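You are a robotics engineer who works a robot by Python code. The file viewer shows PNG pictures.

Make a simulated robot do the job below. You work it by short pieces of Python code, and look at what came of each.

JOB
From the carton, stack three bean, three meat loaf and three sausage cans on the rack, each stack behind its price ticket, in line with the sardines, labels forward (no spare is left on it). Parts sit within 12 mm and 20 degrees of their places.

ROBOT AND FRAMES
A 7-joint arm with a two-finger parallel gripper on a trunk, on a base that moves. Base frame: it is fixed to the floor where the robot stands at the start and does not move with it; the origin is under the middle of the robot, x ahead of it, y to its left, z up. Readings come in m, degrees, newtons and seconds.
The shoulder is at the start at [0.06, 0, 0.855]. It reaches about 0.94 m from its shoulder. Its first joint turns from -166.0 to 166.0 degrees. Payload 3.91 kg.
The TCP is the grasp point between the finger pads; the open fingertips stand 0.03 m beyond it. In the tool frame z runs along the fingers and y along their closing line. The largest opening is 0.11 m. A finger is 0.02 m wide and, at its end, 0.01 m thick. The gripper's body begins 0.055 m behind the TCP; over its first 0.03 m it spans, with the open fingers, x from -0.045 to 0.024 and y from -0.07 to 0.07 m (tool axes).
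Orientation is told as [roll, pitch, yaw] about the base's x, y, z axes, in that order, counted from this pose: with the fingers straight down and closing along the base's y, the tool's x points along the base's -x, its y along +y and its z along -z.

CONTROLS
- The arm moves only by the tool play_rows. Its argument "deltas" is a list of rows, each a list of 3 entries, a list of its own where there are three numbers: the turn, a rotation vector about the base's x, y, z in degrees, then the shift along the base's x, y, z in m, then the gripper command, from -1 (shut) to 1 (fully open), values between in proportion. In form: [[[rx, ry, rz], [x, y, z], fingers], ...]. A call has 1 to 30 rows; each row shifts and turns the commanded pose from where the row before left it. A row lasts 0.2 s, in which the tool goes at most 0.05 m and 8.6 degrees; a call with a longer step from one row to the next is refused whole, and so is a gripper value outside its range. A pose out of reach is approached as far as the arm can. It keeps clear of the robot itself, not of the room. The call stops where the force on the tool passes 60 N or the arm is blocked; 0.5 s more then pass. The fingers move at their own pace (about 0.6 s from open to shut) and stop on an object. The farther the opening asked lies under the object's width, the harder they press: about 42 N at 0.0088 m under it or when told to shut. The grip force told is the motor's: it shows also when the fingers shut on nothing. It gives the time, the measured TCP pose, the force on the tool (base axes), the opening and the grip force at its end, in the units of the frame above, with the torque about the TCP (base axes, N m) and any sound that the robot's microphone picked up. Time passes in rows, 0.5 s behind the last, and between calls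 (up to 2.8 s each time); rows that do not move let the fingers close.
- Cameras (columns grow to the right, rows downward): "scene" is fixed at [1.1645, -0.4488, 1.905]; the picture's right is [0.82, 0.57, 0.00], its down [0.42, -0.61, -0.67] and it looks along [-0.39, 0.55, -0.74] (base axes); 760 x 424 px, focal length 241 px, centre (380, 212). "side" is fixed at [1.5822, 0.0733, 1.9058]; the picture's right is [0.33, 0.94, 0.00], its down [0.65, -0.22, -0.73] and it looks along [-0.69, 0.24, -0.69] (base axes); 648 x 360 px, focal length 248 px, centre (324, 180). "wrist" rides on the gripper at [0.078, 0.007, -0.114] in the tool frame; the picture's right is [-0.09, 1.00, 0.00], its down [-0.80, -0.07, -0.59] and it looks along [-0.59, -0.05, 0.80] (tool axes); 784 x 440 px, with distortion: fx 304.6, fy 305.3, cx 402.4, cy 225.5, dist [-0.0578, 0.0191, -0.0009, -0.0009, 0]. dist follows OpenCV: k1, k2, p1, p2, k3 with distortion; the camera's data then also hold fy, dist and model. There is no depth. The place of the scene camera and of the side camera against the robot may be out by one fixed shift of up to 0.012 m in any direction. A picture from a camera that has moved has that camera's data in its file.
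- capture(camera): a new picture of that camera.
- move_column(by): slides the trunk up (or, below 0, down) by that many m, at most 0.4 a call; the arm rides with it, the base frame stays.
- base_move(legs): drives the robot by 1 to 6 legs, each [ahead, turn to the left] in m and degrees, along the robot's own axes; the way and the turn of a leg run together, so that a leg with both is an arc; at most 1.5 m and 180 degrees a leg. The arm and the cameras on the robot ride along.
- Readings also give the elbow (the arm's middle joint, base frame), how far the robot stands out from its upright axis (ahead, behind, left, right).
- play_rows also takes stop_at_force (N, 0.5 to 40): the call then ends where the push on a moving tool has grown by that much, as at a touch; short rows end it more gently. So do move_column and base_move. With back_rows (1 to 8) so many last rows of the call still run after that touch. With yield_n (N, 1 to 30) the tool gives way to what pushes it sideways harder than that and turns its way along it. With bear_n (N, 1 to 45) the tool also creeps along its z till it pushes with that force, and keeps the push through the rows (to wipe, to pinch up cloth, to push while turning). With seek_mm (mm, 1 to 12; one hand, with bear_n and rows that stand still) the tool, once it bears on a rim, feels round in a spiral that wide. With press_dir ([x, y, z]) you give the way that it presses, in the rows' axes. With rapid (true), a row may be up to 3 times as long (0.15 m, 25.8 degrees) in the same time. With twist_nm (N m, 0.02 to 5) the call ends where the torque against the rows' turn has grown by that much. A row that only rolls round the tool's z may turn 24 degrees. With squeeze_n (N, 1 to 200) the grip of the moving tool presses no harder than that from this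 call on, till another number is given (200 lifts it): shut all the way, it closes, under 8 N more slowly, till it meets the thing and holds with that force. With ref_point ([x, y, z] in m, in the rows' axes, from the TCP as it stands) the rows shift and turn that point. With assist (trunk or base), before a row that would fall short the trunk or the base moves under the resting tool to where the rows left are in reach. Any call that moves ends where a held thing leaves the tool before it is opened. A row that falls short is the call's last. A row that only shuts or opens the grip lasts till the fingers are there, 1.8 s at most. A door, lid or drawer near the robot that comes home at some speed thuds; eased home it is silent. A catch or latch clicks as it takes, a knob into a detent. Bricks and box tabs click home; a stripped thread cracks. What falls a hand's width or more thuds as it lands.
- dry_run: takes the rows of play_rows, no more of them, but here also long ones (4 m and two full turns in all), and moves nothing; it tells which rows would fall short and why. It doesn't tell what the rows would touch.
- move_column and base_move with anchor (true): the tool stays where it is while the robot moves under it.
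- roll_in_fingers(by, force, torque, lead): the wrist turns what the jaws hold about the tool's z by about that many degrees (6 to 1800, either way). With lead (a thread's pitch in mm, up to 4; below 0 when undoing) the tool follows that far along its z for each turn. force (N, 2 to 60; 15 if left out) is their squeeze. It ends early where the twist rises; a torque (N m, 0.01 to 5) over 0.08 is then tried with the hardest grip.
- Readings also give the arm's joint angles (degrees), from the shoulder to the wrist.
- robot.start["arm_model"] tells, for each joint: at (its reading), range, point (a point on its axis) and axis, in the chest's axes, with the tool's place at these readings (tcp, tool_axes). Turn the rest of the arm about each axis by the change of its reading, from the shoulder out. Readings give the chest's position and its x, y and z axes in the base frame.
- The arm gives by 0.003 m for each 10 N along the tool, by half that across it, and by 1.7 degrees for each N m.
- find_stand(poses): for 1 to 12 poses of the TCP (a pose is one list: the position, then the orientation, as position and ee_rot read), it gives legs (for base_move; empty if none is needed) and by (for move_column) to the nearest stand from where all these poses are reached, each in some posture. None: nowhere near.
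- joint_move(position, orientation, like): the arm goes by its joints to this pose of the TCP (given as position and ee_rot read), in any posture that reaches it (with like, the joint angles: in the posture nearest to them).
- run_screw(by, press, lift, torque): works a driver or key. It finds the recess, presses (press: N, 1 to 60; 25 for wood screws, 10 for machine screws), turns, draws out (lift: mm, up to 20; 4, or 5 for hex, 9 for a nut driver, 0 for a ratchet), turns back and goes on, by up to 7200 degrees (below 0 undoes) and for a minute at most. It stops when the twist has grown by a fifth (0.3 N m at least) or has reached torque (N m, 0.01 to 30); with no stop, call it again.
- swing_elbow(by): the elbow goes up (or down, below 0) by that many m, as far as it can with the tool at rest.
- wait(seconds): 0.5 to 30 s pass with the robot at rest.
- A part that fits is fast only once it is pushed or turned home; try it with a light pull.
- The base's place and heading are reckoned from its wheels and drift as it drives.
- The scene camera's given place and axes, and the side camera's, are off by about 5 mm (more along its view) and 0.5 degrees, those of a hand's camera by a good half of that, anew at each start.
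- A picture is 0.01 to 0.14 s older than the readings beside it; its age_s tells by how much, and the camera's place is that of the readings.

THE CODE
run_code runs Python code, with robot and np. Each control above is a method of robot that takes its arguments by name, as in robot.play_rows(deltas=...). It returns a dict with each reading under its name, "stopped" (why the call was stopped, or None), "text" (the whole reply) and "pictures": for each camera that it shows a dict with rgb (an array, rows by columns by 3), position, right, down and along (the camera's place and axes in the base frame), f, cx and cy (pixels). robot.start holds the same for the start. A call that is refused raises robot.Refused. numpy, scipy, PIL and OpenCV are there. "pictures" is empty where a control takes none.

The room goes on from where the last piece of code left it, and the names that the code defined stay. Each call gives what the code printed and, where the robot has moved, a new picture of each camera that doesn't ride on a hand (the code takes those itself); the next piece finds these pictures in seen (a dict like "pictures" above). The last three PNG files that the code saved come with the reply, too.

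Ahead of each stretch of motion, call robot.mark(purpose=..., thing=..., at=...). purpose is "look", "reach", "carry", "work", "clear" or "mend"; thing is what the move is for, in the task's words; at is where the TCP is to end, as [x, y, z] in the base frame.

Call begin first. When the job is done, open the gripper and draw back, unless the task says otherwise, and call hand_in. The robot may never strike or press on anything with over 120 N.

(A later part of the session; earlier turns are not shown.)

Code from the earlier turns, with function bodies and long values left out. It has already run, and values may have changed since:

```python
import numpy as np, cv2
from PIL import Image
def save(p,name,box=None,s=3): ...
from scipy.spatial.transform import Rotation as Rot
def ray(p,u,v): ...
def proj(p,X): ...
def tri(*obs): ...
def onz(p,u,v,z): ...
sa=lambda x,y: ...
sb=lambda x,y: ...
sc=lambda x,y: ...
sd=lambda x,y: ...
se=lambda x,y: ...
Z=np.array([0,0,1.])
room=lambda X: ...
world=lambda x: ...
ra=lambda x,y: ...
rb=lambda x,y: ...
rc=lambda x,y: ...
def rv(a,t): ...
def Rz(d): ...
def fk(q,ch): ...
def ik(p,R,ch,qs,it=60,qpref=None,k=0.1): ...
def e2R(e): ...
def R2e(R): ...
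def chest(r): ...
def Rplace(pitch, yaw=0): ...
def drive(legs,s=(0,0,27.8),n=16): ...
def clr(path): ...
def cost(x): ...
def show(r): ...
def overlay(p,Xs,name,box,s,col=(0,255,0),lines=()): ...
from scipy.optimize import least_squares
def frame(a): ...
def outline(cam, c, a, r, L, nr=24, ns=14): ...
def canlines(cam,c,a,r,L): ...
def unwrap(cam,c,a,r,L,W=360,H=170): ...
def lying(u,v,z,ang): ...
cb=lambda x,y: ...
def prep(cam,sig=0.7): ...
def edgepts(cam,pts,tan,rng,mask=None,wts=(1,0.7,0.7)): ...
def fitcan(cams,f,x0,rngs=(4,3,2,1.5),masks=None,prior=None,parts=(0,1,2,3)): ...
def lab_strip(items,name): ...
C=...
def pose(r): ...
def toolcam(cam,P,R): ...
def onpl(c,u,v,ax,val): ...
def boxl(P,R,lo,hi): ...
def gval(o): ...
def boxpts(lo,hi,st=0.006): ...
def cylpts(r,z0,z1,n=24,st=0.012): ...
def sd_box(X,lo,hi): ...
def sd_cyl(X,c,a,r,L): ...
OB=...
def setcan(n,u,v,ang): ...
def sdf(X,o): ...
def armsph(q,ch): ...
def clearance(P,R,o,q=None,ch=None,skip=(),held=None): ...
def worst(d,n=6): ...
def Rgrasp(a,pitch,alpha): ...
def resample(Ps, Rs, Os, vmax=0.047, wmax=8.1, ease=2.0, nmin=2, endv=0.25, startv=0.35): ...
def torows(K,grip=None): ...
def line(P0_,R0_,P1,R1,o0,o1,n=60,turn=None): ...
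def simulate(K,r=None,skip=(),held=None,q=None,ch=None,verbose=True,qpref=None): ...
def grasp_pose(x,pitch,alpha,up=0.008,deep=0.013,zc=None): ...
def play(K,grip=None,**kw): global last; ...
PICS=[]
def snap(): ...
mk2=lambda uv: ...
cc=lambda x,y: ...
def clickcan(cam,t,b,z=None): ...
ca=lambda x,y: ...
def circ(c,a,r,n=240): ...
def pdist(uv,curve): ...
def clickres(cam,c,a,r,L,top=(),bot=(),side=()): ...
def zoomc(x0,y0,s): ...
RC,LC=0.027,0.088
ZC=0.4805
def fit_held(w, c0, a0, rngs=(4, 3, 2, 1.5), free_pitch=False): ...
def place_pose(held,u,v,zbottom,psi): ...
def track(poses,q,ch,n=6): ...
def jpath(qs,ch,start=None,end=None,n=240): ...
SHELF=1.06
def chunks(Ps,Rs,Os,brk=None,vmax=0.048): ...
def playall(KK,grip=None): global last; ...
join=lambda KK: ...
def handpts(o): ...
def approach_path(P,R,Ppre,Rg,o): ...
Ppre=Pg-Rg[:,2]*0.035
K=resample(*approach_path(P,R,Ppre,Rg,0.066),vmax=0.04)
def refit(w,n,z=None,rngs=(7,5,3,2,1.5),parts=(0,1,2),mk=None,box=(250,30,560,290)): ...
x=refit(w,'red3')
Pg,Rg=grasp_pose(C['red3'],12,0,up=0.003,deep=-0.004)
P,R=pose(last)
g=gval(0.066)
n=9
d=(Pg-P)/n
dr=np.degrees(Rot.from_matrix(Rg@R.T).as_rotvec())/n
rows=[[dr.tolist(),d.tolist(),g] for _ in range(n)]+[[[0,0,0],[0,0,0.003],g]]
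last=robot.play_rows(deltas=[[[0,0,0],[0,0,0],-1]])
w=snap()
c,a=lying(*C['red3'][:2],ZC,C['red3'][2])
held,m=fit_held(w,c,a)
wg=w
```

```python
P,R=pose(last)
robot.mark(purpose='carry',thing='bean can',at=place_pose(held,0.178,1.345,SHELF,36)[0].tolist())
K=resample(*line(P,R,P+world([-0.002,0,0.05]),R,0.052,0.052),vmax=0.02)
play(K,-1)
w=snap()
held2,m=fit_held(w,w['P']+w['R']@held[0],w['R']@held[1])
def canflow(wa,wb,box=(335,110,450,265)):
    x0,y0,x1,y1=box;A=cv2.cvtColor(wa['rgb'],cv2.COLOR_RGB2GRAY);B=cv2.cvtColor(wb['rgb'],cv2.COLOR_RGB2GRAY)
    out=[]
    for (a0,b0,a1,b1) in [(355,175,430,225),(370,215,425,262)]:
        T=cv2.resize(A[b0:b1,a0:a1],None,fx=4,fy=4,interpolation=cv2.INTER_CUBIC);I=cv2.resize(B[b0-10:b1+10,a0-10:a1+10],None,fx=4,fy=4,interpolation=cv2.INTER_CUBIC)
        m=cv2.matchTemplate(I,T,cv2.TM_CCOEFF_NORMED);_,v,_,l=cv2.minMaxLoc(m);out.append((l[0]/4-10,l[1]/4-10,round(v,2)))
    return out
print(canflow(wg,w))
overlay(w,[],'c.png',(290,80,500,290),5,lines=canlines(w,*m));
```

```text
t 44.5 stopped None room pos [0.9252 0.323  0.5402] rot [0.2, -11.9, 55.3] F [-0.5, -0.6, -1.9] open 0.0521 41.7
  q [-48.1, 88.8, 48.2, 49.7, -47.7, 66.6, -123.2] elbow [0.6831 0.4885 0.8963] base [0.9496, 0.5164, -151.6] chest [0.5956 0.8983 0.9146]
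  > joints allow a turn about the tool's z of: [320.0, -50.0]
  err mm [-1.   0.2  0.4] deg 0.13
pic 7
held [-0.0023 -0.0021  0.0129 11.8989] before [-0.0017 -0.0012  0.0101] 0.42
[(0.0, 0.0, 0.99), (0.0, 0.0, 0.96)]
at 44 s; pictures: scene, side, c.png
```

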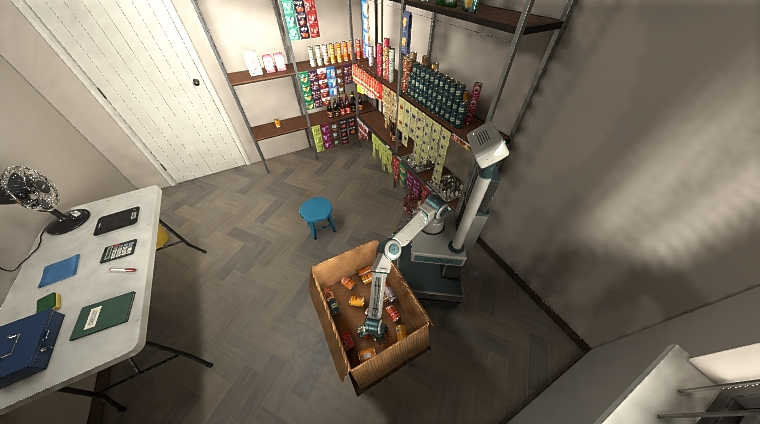

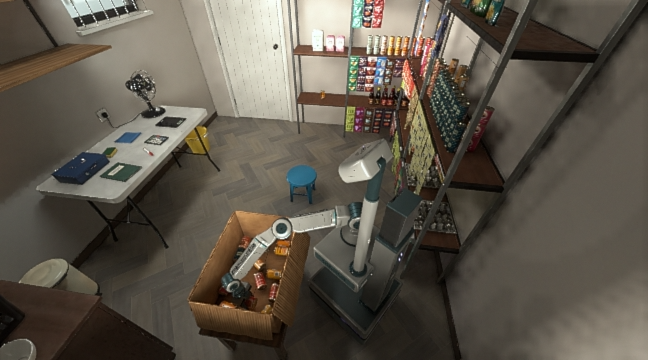

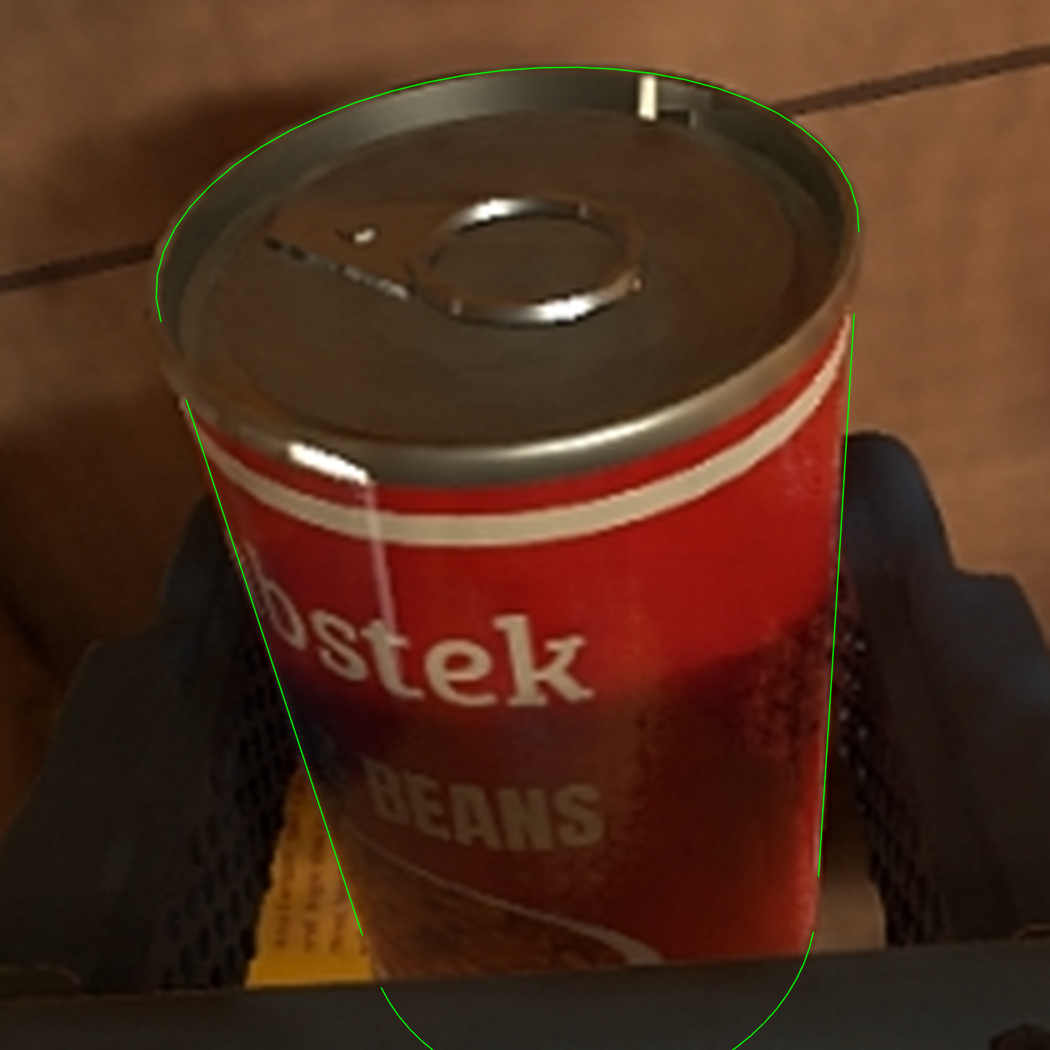

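```python
def camR(w):
    M=np.stack([w['right'],w['down'],w['along']],1);u,s,vt=np.linalg.svd(M);return u@vt
for i,w_ in enumerate(PICS):
    t=toolcam(w_,w_['P'],w_['R']);print(i,t['position'],t['along'],t['right'])
```

```text
0 [ 0.0768  0.0069 -0.114 ] [-0.5931 -0.0513  0.8036] [-0.0873  0.9962 -0.0008]
1 [ 0.0777  0.0079 -0.1166] [-0.5944 -0.0546  0.8023] [-0.0914  0.9959  0.0001]
2 [ 0.0791  0.0093 -0.1151] [-0.5917 -0.052   0.8045] [-0.0899  0.9959 -0.0018]
3 [ 0.0773  0.0086 -0.1157] [-0.594  -0.0534  0.8027] [-0.0877  0.9962  0.0014]
4 [ 0.0773  0.0086 -0.1157] [-0.594  -0.0534  0.8027] [-0.0877  0.9962  0.0014]
5 [ 0.078   0.0084 -0.1148] [-0.5915 -0.0533  0.8045] [-0.0889  0.996   0.0006]
6 [ 0.0791  0.0071 -0.1157] [-0.5919 -0.0519  0.8044] [-0.086   0.9962  0.0011]
7 [ 0.0786  0.0059 -0.113 ] [-0.5929 -0.0522  0.8035] [-0.0884  0.9961 -0.0005]
at 44 s; pictures: none, as the robot has not moved
```

```python
TCs=[toolcam(w_,w_['P'],w_['R']) for w_ in PICS]
TCpos=np.mean([t['position'] for t in TCs],0)*0.6+0.4*np.array([0.078,0.007,-0.114])
TCR=Rot.from_matrix([camR(t) for t in TCs]).mean().as_matrix()
def handcam(w):
    c={k:w[k] for k in ('rgb','f','fy','cx','cy','dist')};c['position']=TCpos;c['right'],c['down'],c['along']=TCR.T;return c
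def bestpose(w):
    Rc=camR(w)@TCR.T;R=Rot.from_matrix([Rc,w['R']]).mean().as_matrix();return (w['P']+w['position']-Rc@TCpos)/2,R
def fit_held(w,ct,pitch,rngs=(4,3,2,1.5),free_pitch=False):
    hc=handcam(w)
    def f(x):
        p=np.radians(x[3]);return x[:3],np.array([np.cos(p),0,-np.sin(p)]),RC-0.0003,LC
    x,e=fitcan([hc],f,[ct[0],0,ct[2],pitch],masks=[lambda uv:uv[:,1]<255],prior=np.array([.003,.002,.001,3 if free_pitch else 0.05]),rngs=rngs,parts=(0,1,2))
    print('held',x,'before',ct,round(e,2))
    return f(x)[:2],hc
for i in (6,7): h_,hc=fit_held(PICS[i],np.array([-0.001,0,0.0095]),12)
held=(np.array([-0.0015,0,0.0100]),h_[1])
del OB['red3']
ch=chest(last);P,R=pose(last);qn=ik(P,R,ch,np.radians(last['joint angles']))[0]
lift=track([(P+world([-0.012,0.0,0.10]),R),(P+world([-0.09,0.0,0.26]),R)],qn,ch)
Pp,Rp=place_pose(held,0.17,1.09,SHELF+0.085,15)
qp,e=ik(Pp,Rp,ch,np.radians([85,10,10,100,-75,45,-90]))
Ps,Rs,t=jpath([qn]+lift+[qp],ch,(P,R),(Pp,Rp))
KK=chunks(Ps,Rs,np.full(len(Ps),0.052),brk=int(np.argmax(Ps[:,2]>0.82)));print([len(k)-1 for k in KK])
Q=simulate(join(KK),held=held)
playall(KK,-1)
w=snap();save(w,'c.png',None,2);print(canflow(wg,w))
```

```text
held [-0.0025 -0.0008  0.0096 11.9984] before [-0.001   0.      0.0095] 0.28
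held [-0.0024 -0.0006  0.0097 11.9986] before [-0.001   0.      0.0095] 0.35
[8, 30]
rows 38 ik err 0.0 q end [ 63.  -7.   1. 113. -84.  66. -77.] max step [4. 5. 3. 5. 3. 2. 2.] 
   clear [('w+u/rail', 30), ('o5/can', 34), ('w+u/arm', 36), ('oU/can', 40), ('y4/can', 41), ('floor/can', 51), ('w+u/fing', 52), ('w+u/j7', 52)]
t 52.8 stopped None room pos [0.1742 1.0815 1.191 ] rot [0.1, 78.0, -102.7] F [0.5, 0.1, -1.6] open 0.0521 42.5
  q [58.8, -6.8, -3.4, 113.1, -84.1, 66.7, -77.3] elbow [0.5715 0.8481 1.2965] base [0.9496, 0.5164, -151.6] chest [0.5953 0.8987 0.9144]
  > joints allow a turn about the tool's z of: [250.0, -90.0]
  err mm [ 1.8  0.6 -1.5] deg 0.02
pic 8
[(0.0, 0.0, 0.95), (0.0, 0.0, 0.82)]
at 53 s; pictures: scene, side, c.png
```

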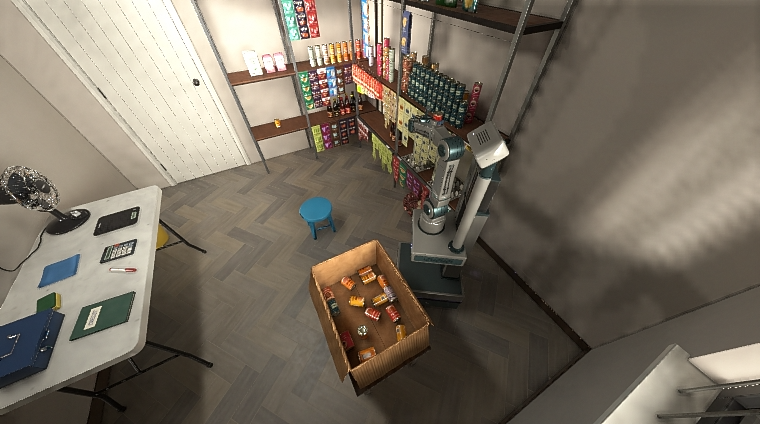

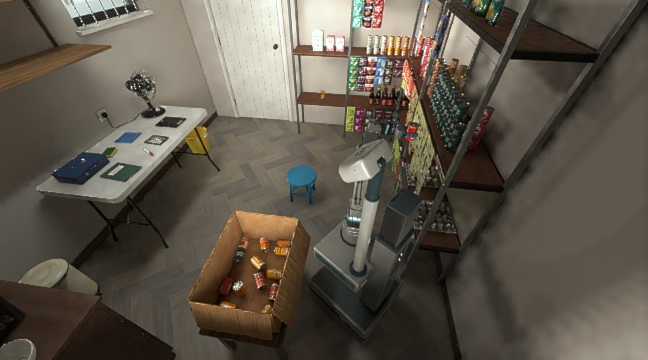

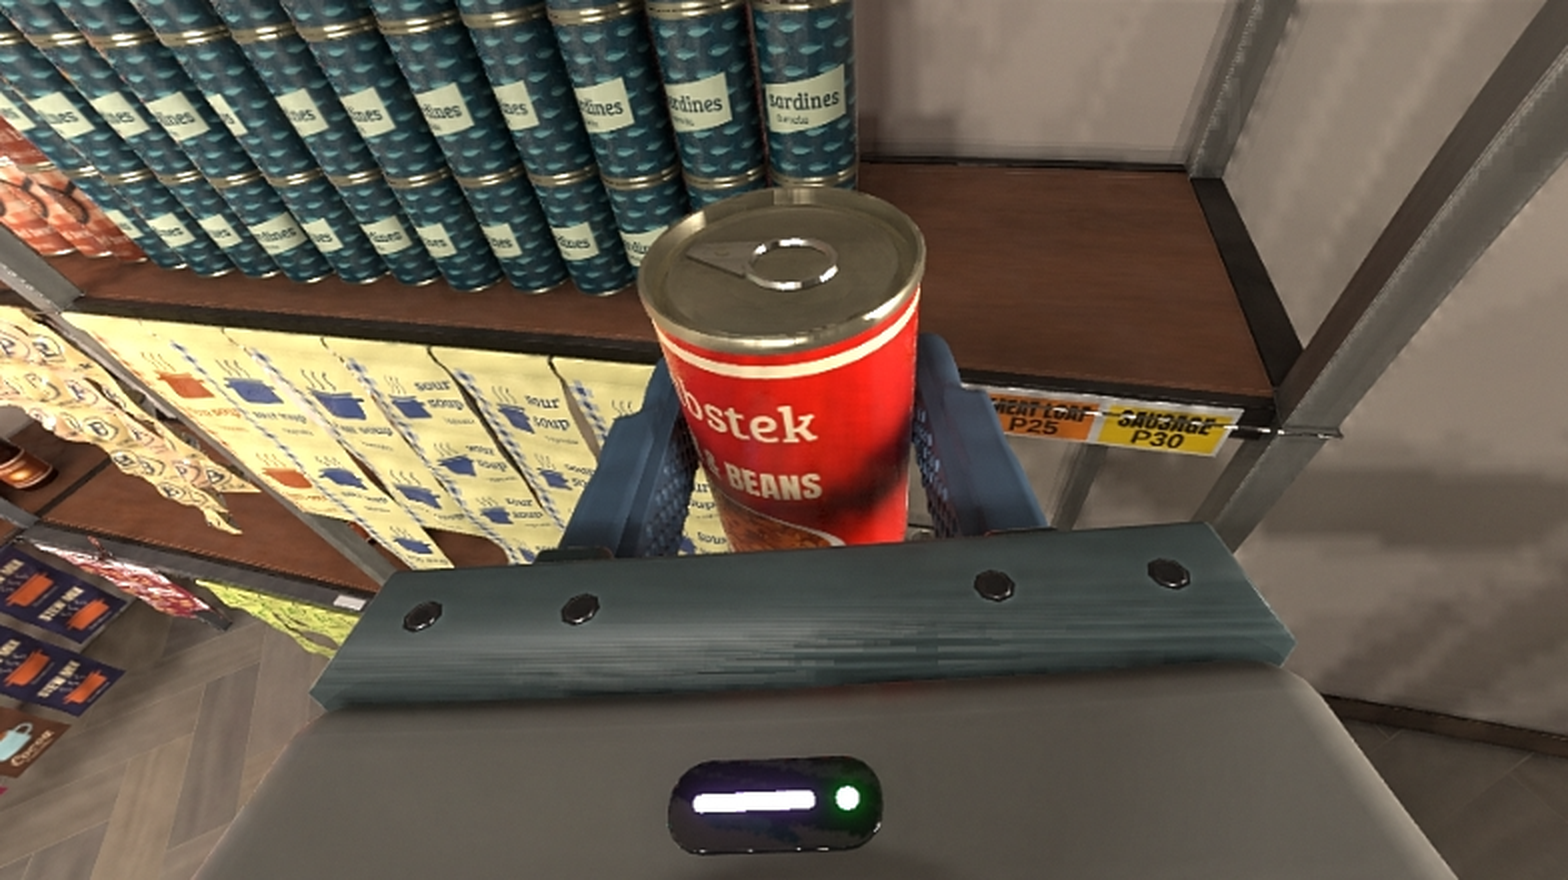

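```python
w8=PICS[8]
save(w8,'a.png',(460,140,720,260),6)
save(w8,'b.png',(170,0,450,160),5.5)
c8=lambda x,y:(w8,x/2-.25,y/2-.25)
for z in (1.05,1.06,1.07):
    print(z,'front edge',[room(onz(*c8(*p),z))[:2] for p in [(90,297),(400,322),(650,343),(970,368),(1268,390)]],'back',[room(onz(*c8(*p),z))[:2] for p in [(865,163),(1185,172)]])
    print('   sard front bottoms',[room(onz(*c8(*p),z))[:2] for p in [(605,296),(537,294),(478,292),(420,287),(365,283),(313,281)]])
```

```text
1.05 front edge [array([-0.5409,  1.2635]), array([-0.2003,  1.2682]), array([0.0064, 1.2697]), array([0.2113, 1.2746]), array([0.3726, 1.2812])] back [array([0.1002, 1.5445]), array([0.3703, 1.5487])]
   sard front bottoms [array([-0.0509,  1.3167]), array([-0.1072,  1.3134]), array([-0.1592,  1.3108]), array([-0.2164,  1.3121]), array([-0.2736,  1.3124]), array([-0.3286,  1.3102])]
1.06 front edge [array([-0.5103,  1.2523]), array([-0.1837,  1.2568]), array([0.0145, 1.2582]), array([0.211 , 1.2629]), array([0.3657, 1.2692])] back [array([0.1044, 1.5217]), array([0.3634, 1.5257])]
   sard front bottoms [array([-0.0405,  1.3033]), array([-0.0944,  1.3001]), array([-0.1443,  1.2976]), array([-0.1991,  1.2988]), array([-0.2539,  1.2991]), array([-0.3067,  1.2971])]
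1.07 front edge [array([-0.4796,  1.2411]), array([-0.167 ,  1.2454]), array([0.0227, 1.2467]), array([0.2107, 1.2512]), array([0.3587, 1.2573])] back [array([0.1087, 1.4989]), array([0.3565, 1.5028])]
   sard front bottoms [array([-0.03  ,  1.2899]), array([-0.0816,  1.2868]), array([-0.1293,  1.2845]), array([-0.1818,  1.2856]), array([-0.2342,  1.2859]), array([-0.2847,  1.2839])]
at 53 s; pictures: a.png, b.png
```

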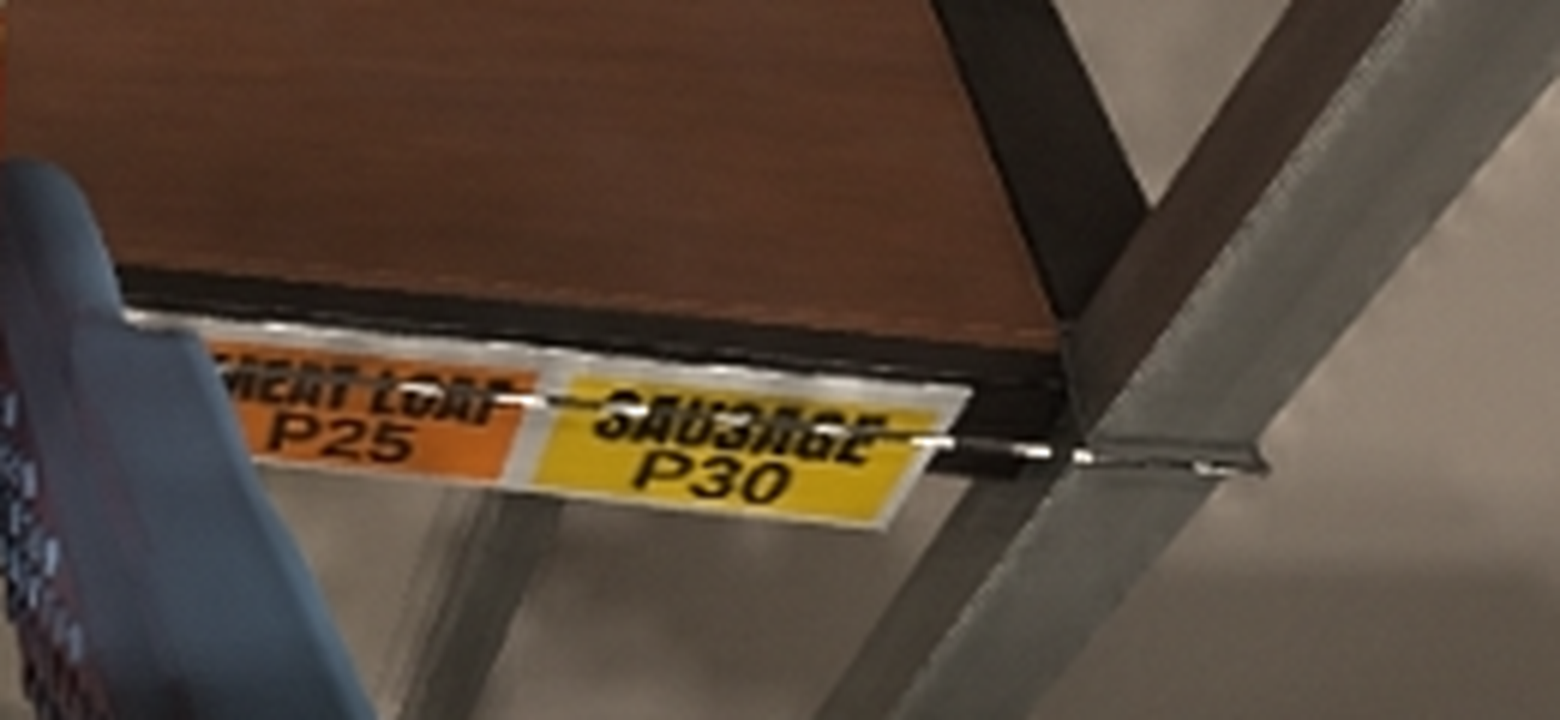

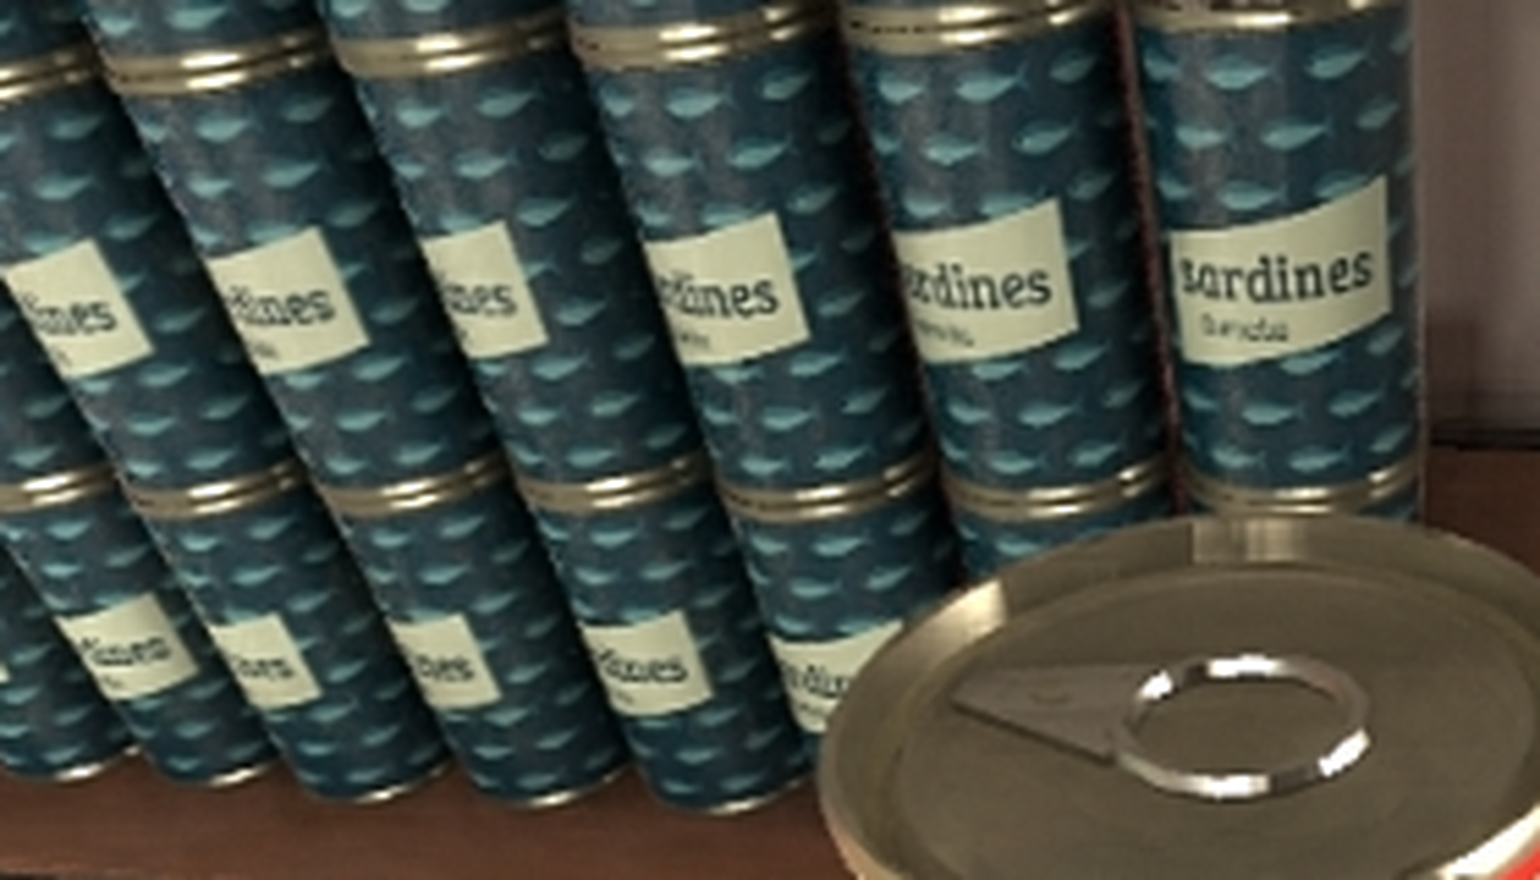

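```python
zs=zoomc(170,0,5.5);za=zoomc(460,140,6)
st={0:dict(s1=zs([(1200,489),(1290,503),(1380,485)]),s2=None,top=zs([(1160,12),(1240,17),(1320,9)]),side=zs([(1414,100),(1420,300),(1422,480),(1140,100),(1163,300)])),
    1:dict(s1=zs([(965,492),(1060,503),(1140,478)]),s2=zs([(860,22),(960,31),(1060,15)]),side=zs([(1120,100),(1146,300),(1163,440),(860,100),(905,300),(935,440)])),
    2:dict(s1=zs([(740,497),(830,502),(910,474)]),s2=zs([(595,42),(700,42),(800,17)])),
    3:dict(s1=zs([(540,499),(610,497),(680,470)]),s2=zs([(360,57),(450,54),(530,30)]),s0=zs([(660,800),(730,812),(790,792)])),
    4:dict(s1=zs([(350,497),(420,494),(480,467)]),s2=zs([(125,76),(200,74),(290,47)]),s0=zs([(490,795),(550,805),(610,783)])),
    5:dict(s1=zs([(165,501),(230,497),(285,470)]),s0=zs([(320,795),(385,799),(440,772)]))}
def stackres(cam,u,v,S_,d):
    R=[]
    for k,h in (('s0',0),('s1',LC),('s2',2*LC),('top',2*LC-0.0015)):
        if d.get(k):R.append(pdist(np.array(d[k]),proj(cam,circ(world([u,v,S_+h]),Z,RC))))
    if d.get('side'):R.append(clickres(cam,world([u,v,S_+LC]),Z,RC,2*LC,side=d['side']))
    return np.concatenate(R)
x0=np.r_[np.ravel([[0.105-0.0555*i,1.337] for i in range(6)]),1.05]
s=least_squares(lambda x:np.concatenate([stackres(w8,x[2*i],x[2*i+1],x[-1],st[i]) for i in range(6)]),x0,x_scale=0.001);print(s.x[:-1].reshape(-1,2),s.x[-1],np.sqrt(np.mean(s.fun**2)))
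SHELF=s.x[-1]
def onv(cam,uv,v):
    o,d=ray(cam,*uv);o=room(o);d=room(d);return o+d*(v-o[1])/d[1]
fe=room(onz(w8,*za([(1055,325)])[0],SHELF));print('board corner',fe,'frame front',room(onz(w8,*za([(1000,352)])[0],SHELF)))
for v in (1.268,1.273,1.278):
    print(v,'tickets',[onv(w8,p,v)[[0,2]] for p in za([(540,372),(500,484),(572,375),(533,485),(935,412),(872,524)])],'post',[onv(w8,p,v)[0].round(4) for p in za([(1090,440),(1400,10),(1250,440)])])
```

```text
[[ 0.1043  1.3524]
 [ 0.0471  1.3483]
 [-0.0073  1.3464]
 [-0.0656  1.3482]
 [-0.122   1.3468]
 [-0.1796  1.3431]] 1.0461093565906885 0.6562373400919957
board corner [0.3775 1.2878 1.0461] frame front [0.3662 1.2786 1.0461]
1.268 tickets [array([0.2862, 1.0387]), array([0.2867, 1.0071]), array([0.292 , 1.0389]), array([0.2929, 1.0079]), array([0.3557, 1.0393]), array([0.3567, 1.0081])] post [np.float64(0.3832), np.float64(0.3836), np.float64(0.4075)]
1.273 tickets [array([0.2877, 1.0342]), array([0.2882, 1.0019]), array([0.2936, 1.0343]), array([0.2945, 1.0028]), array([0.3585, 1.0348]), array([0.3595, 1.003 ])] post [np.float64(0.3864), np.float64(0.3868), np.float64(0.4112)]
1.278 tickets [array([0.2892, 1.0296]), array([0.2897, 0.9967]), array([0.2952, 1.0297]), array([0.2961, 0.9976]), array([0.3612, 1.0302]), array([0.3623, 0.9978])] post [np.float64(0.3897), np.float64(0.3901), np.float64(0.4149)]
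at 53 s; pictures: none, as the robot has not moved
```

```python
SHELF=1.048
OB['shelf']=('b',(-1.5,1.262,1.0),(0.41,1.58,SHELF));OB['post']=('b',(0.378,1.262,0),(0.412,1.298,2.2));OB['sachets']=('b',(-0.6,1.245,0.6),(0.14,1.27,1.04))
OB['sardines']=('b',(-0.6,1.318,SHELF),(0.077,1.56,SHELF+0.268));OB['sardend']=('c',np.array([0.104,1.350,SHELF+LC]),Z,RC,2*LC);OB['pinkstack']=('c',np.array([0.085,1.46,SHELF+1.5*LC]),Z,RC+0.01,3*LC)
P,R=pose(last)
Pp,Rp=place_pose(held,0.205,1.185,SHELF+0.06,30)
K=resample(*line(P,R,Pp,Rp,0.052,0.052),vmax=0.04);Q=simulate(K,held=held)
for psi in (34,38,42):
    Pf,Rf=place_pose(held,0.185,1.352,SHELF,psi)
    K2=resample(*line(Pp,Rp,Pf,Rf,0.052,0.066),vmax=0.04);simulate(K2,held=held,q=np.radians(Q[-1]))
play(K,-1)
w=snap();save(w,'c.png',None,2)
```

```text
rows 5 ik err 0.0 q end [  66.  -13.  -18.  124. -105.   34.  -69.] max step [ 3.  2.  5.  4.  7. 11.  3.] 
   clear [('shelf/can', 80), ('sachets/can', 93), ('shelf/fing', 104), ('sachets/fing', 123), ('post/rail', 132), ('sardend/can', 140), ('shelf/rail', 142), ('post/fing', 148)]
rows 7 ik err 0.0117 q end [ 113.    9.    6.  111. -164.   19.  -14.] max step [27.  5. 27.  3. 20.  5. 21.] 
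   clear [('shelf/can', 2), ('sardend/fing', 10), ('shelf/box', 16), ('sardend/can', 28), ('shelf/j7', 30), ('shelf/fing', 32), ('shelf/rail', 36), ('sachets/can', 44)]
rows 7 ik err 0.04 q end [ 152.   13.   48.  111. -164.   20.  -24.] max step [39.  5. 41.  3. 23.  5. 23.] 
   clear [('shelf/can', 2), ('sardend/fing', 11), ('shelf/box', 16), ('sardend/can', 28), ('shelf/j7', 29), ('post/arm', 31), ('shelf/fing', 32), ('shelf/rail', 36)]
rows 7 ik err 0.1067 q end [ 164.   18.   65.  111. -164.   19.  -30.] max step [56. 11. 52.  3. 28.  6. 30.] 
   clear [('shelf/can', 2), ('sardend/fing', 13), ('shelf/box', 16), ('sardend/can', 28), ('shelf/j7', 28), ('shelf/fing', 32), ('post/arm', 35), ('shelf/rail', 36)]
t 54.3 stopped None room pos [0.2087 1.1764 1.1543] rot [0.6, 78.0, -87.2] F [-0.1, -0.4, -1.6] open 0.0521 42.2
  q [70.8, -12.4, -13.8, 124.0, -105.0, 33.1, -68.3] elbow [0.6103 0.8463 1.2933] base [0.9496, 0.5164, -151.6] chest [0.5953 0.8986 0.9146]
  > joints allow a turn about the tool's z of: [240.0, -100.0]
  err mm [-1.  -0.4 -1.2] deg 0.13
pic 9
at 54 s; pictures: scene, side, c.png
```

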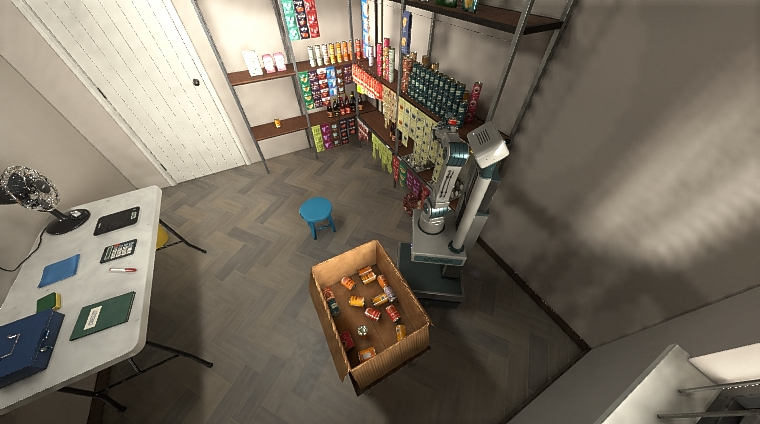

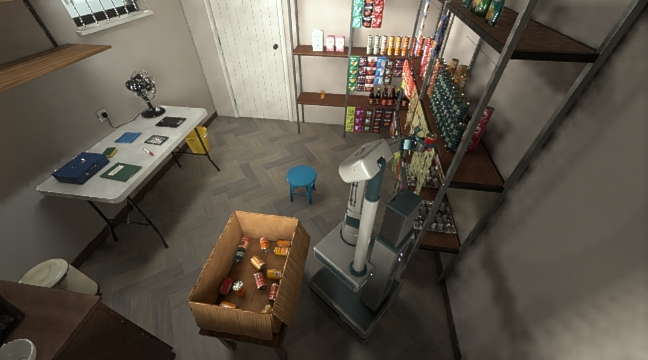

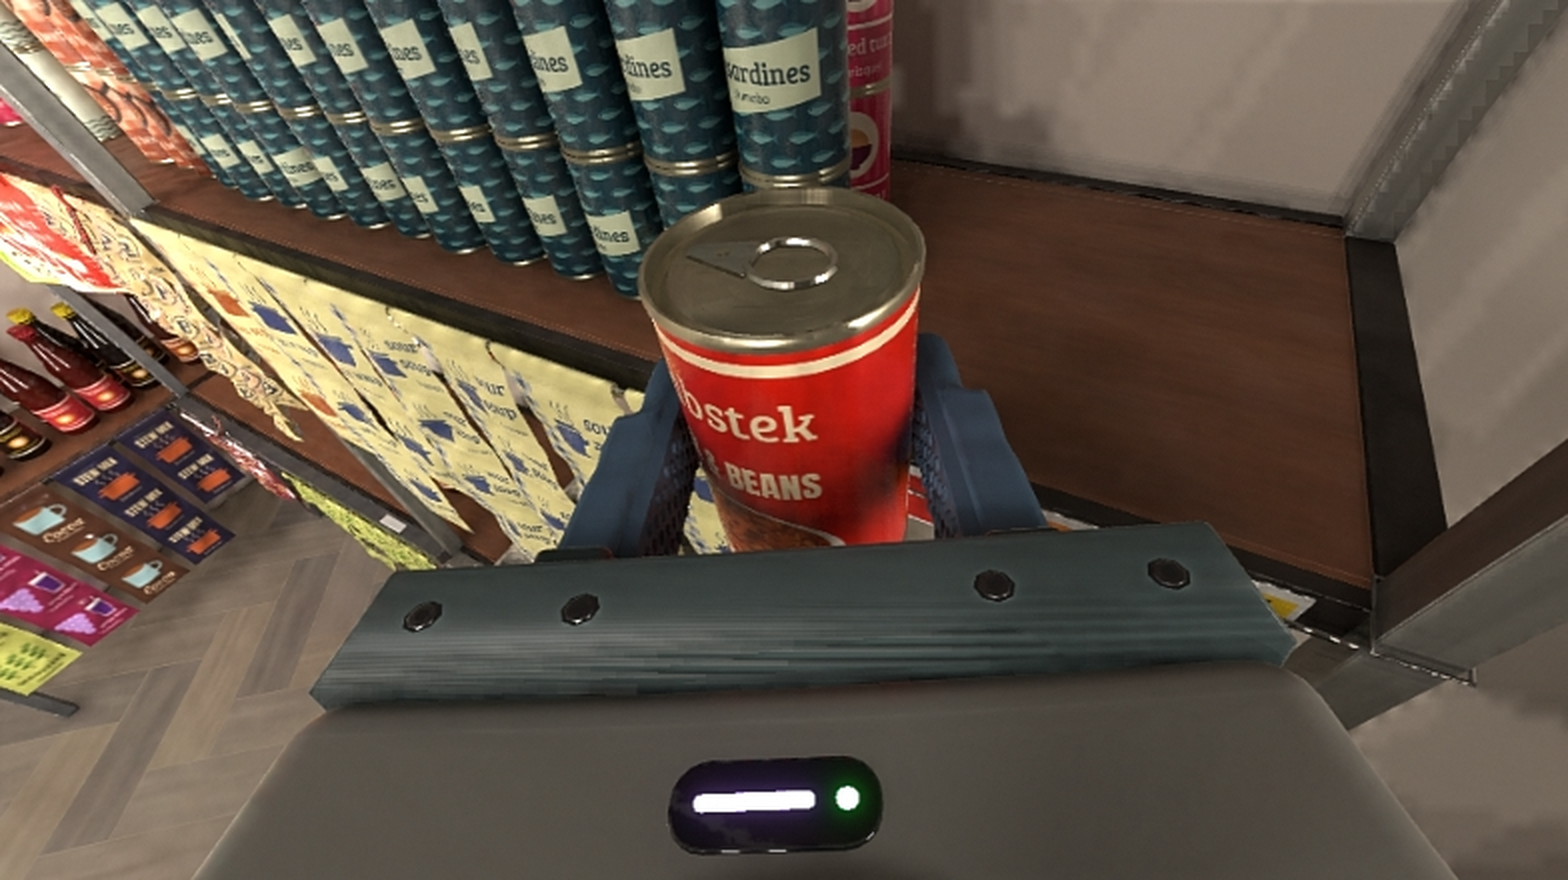

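```python
w9=PICS[9]
save(w9,'a.png',(600,250,784,380),8)
save(w9,'b.png',(230,0,470,160),6)
save(w9,'c.png',(420,200,560,290),10)
```

```text
at 54 s; pictures: a.png, b.png, c.png
```

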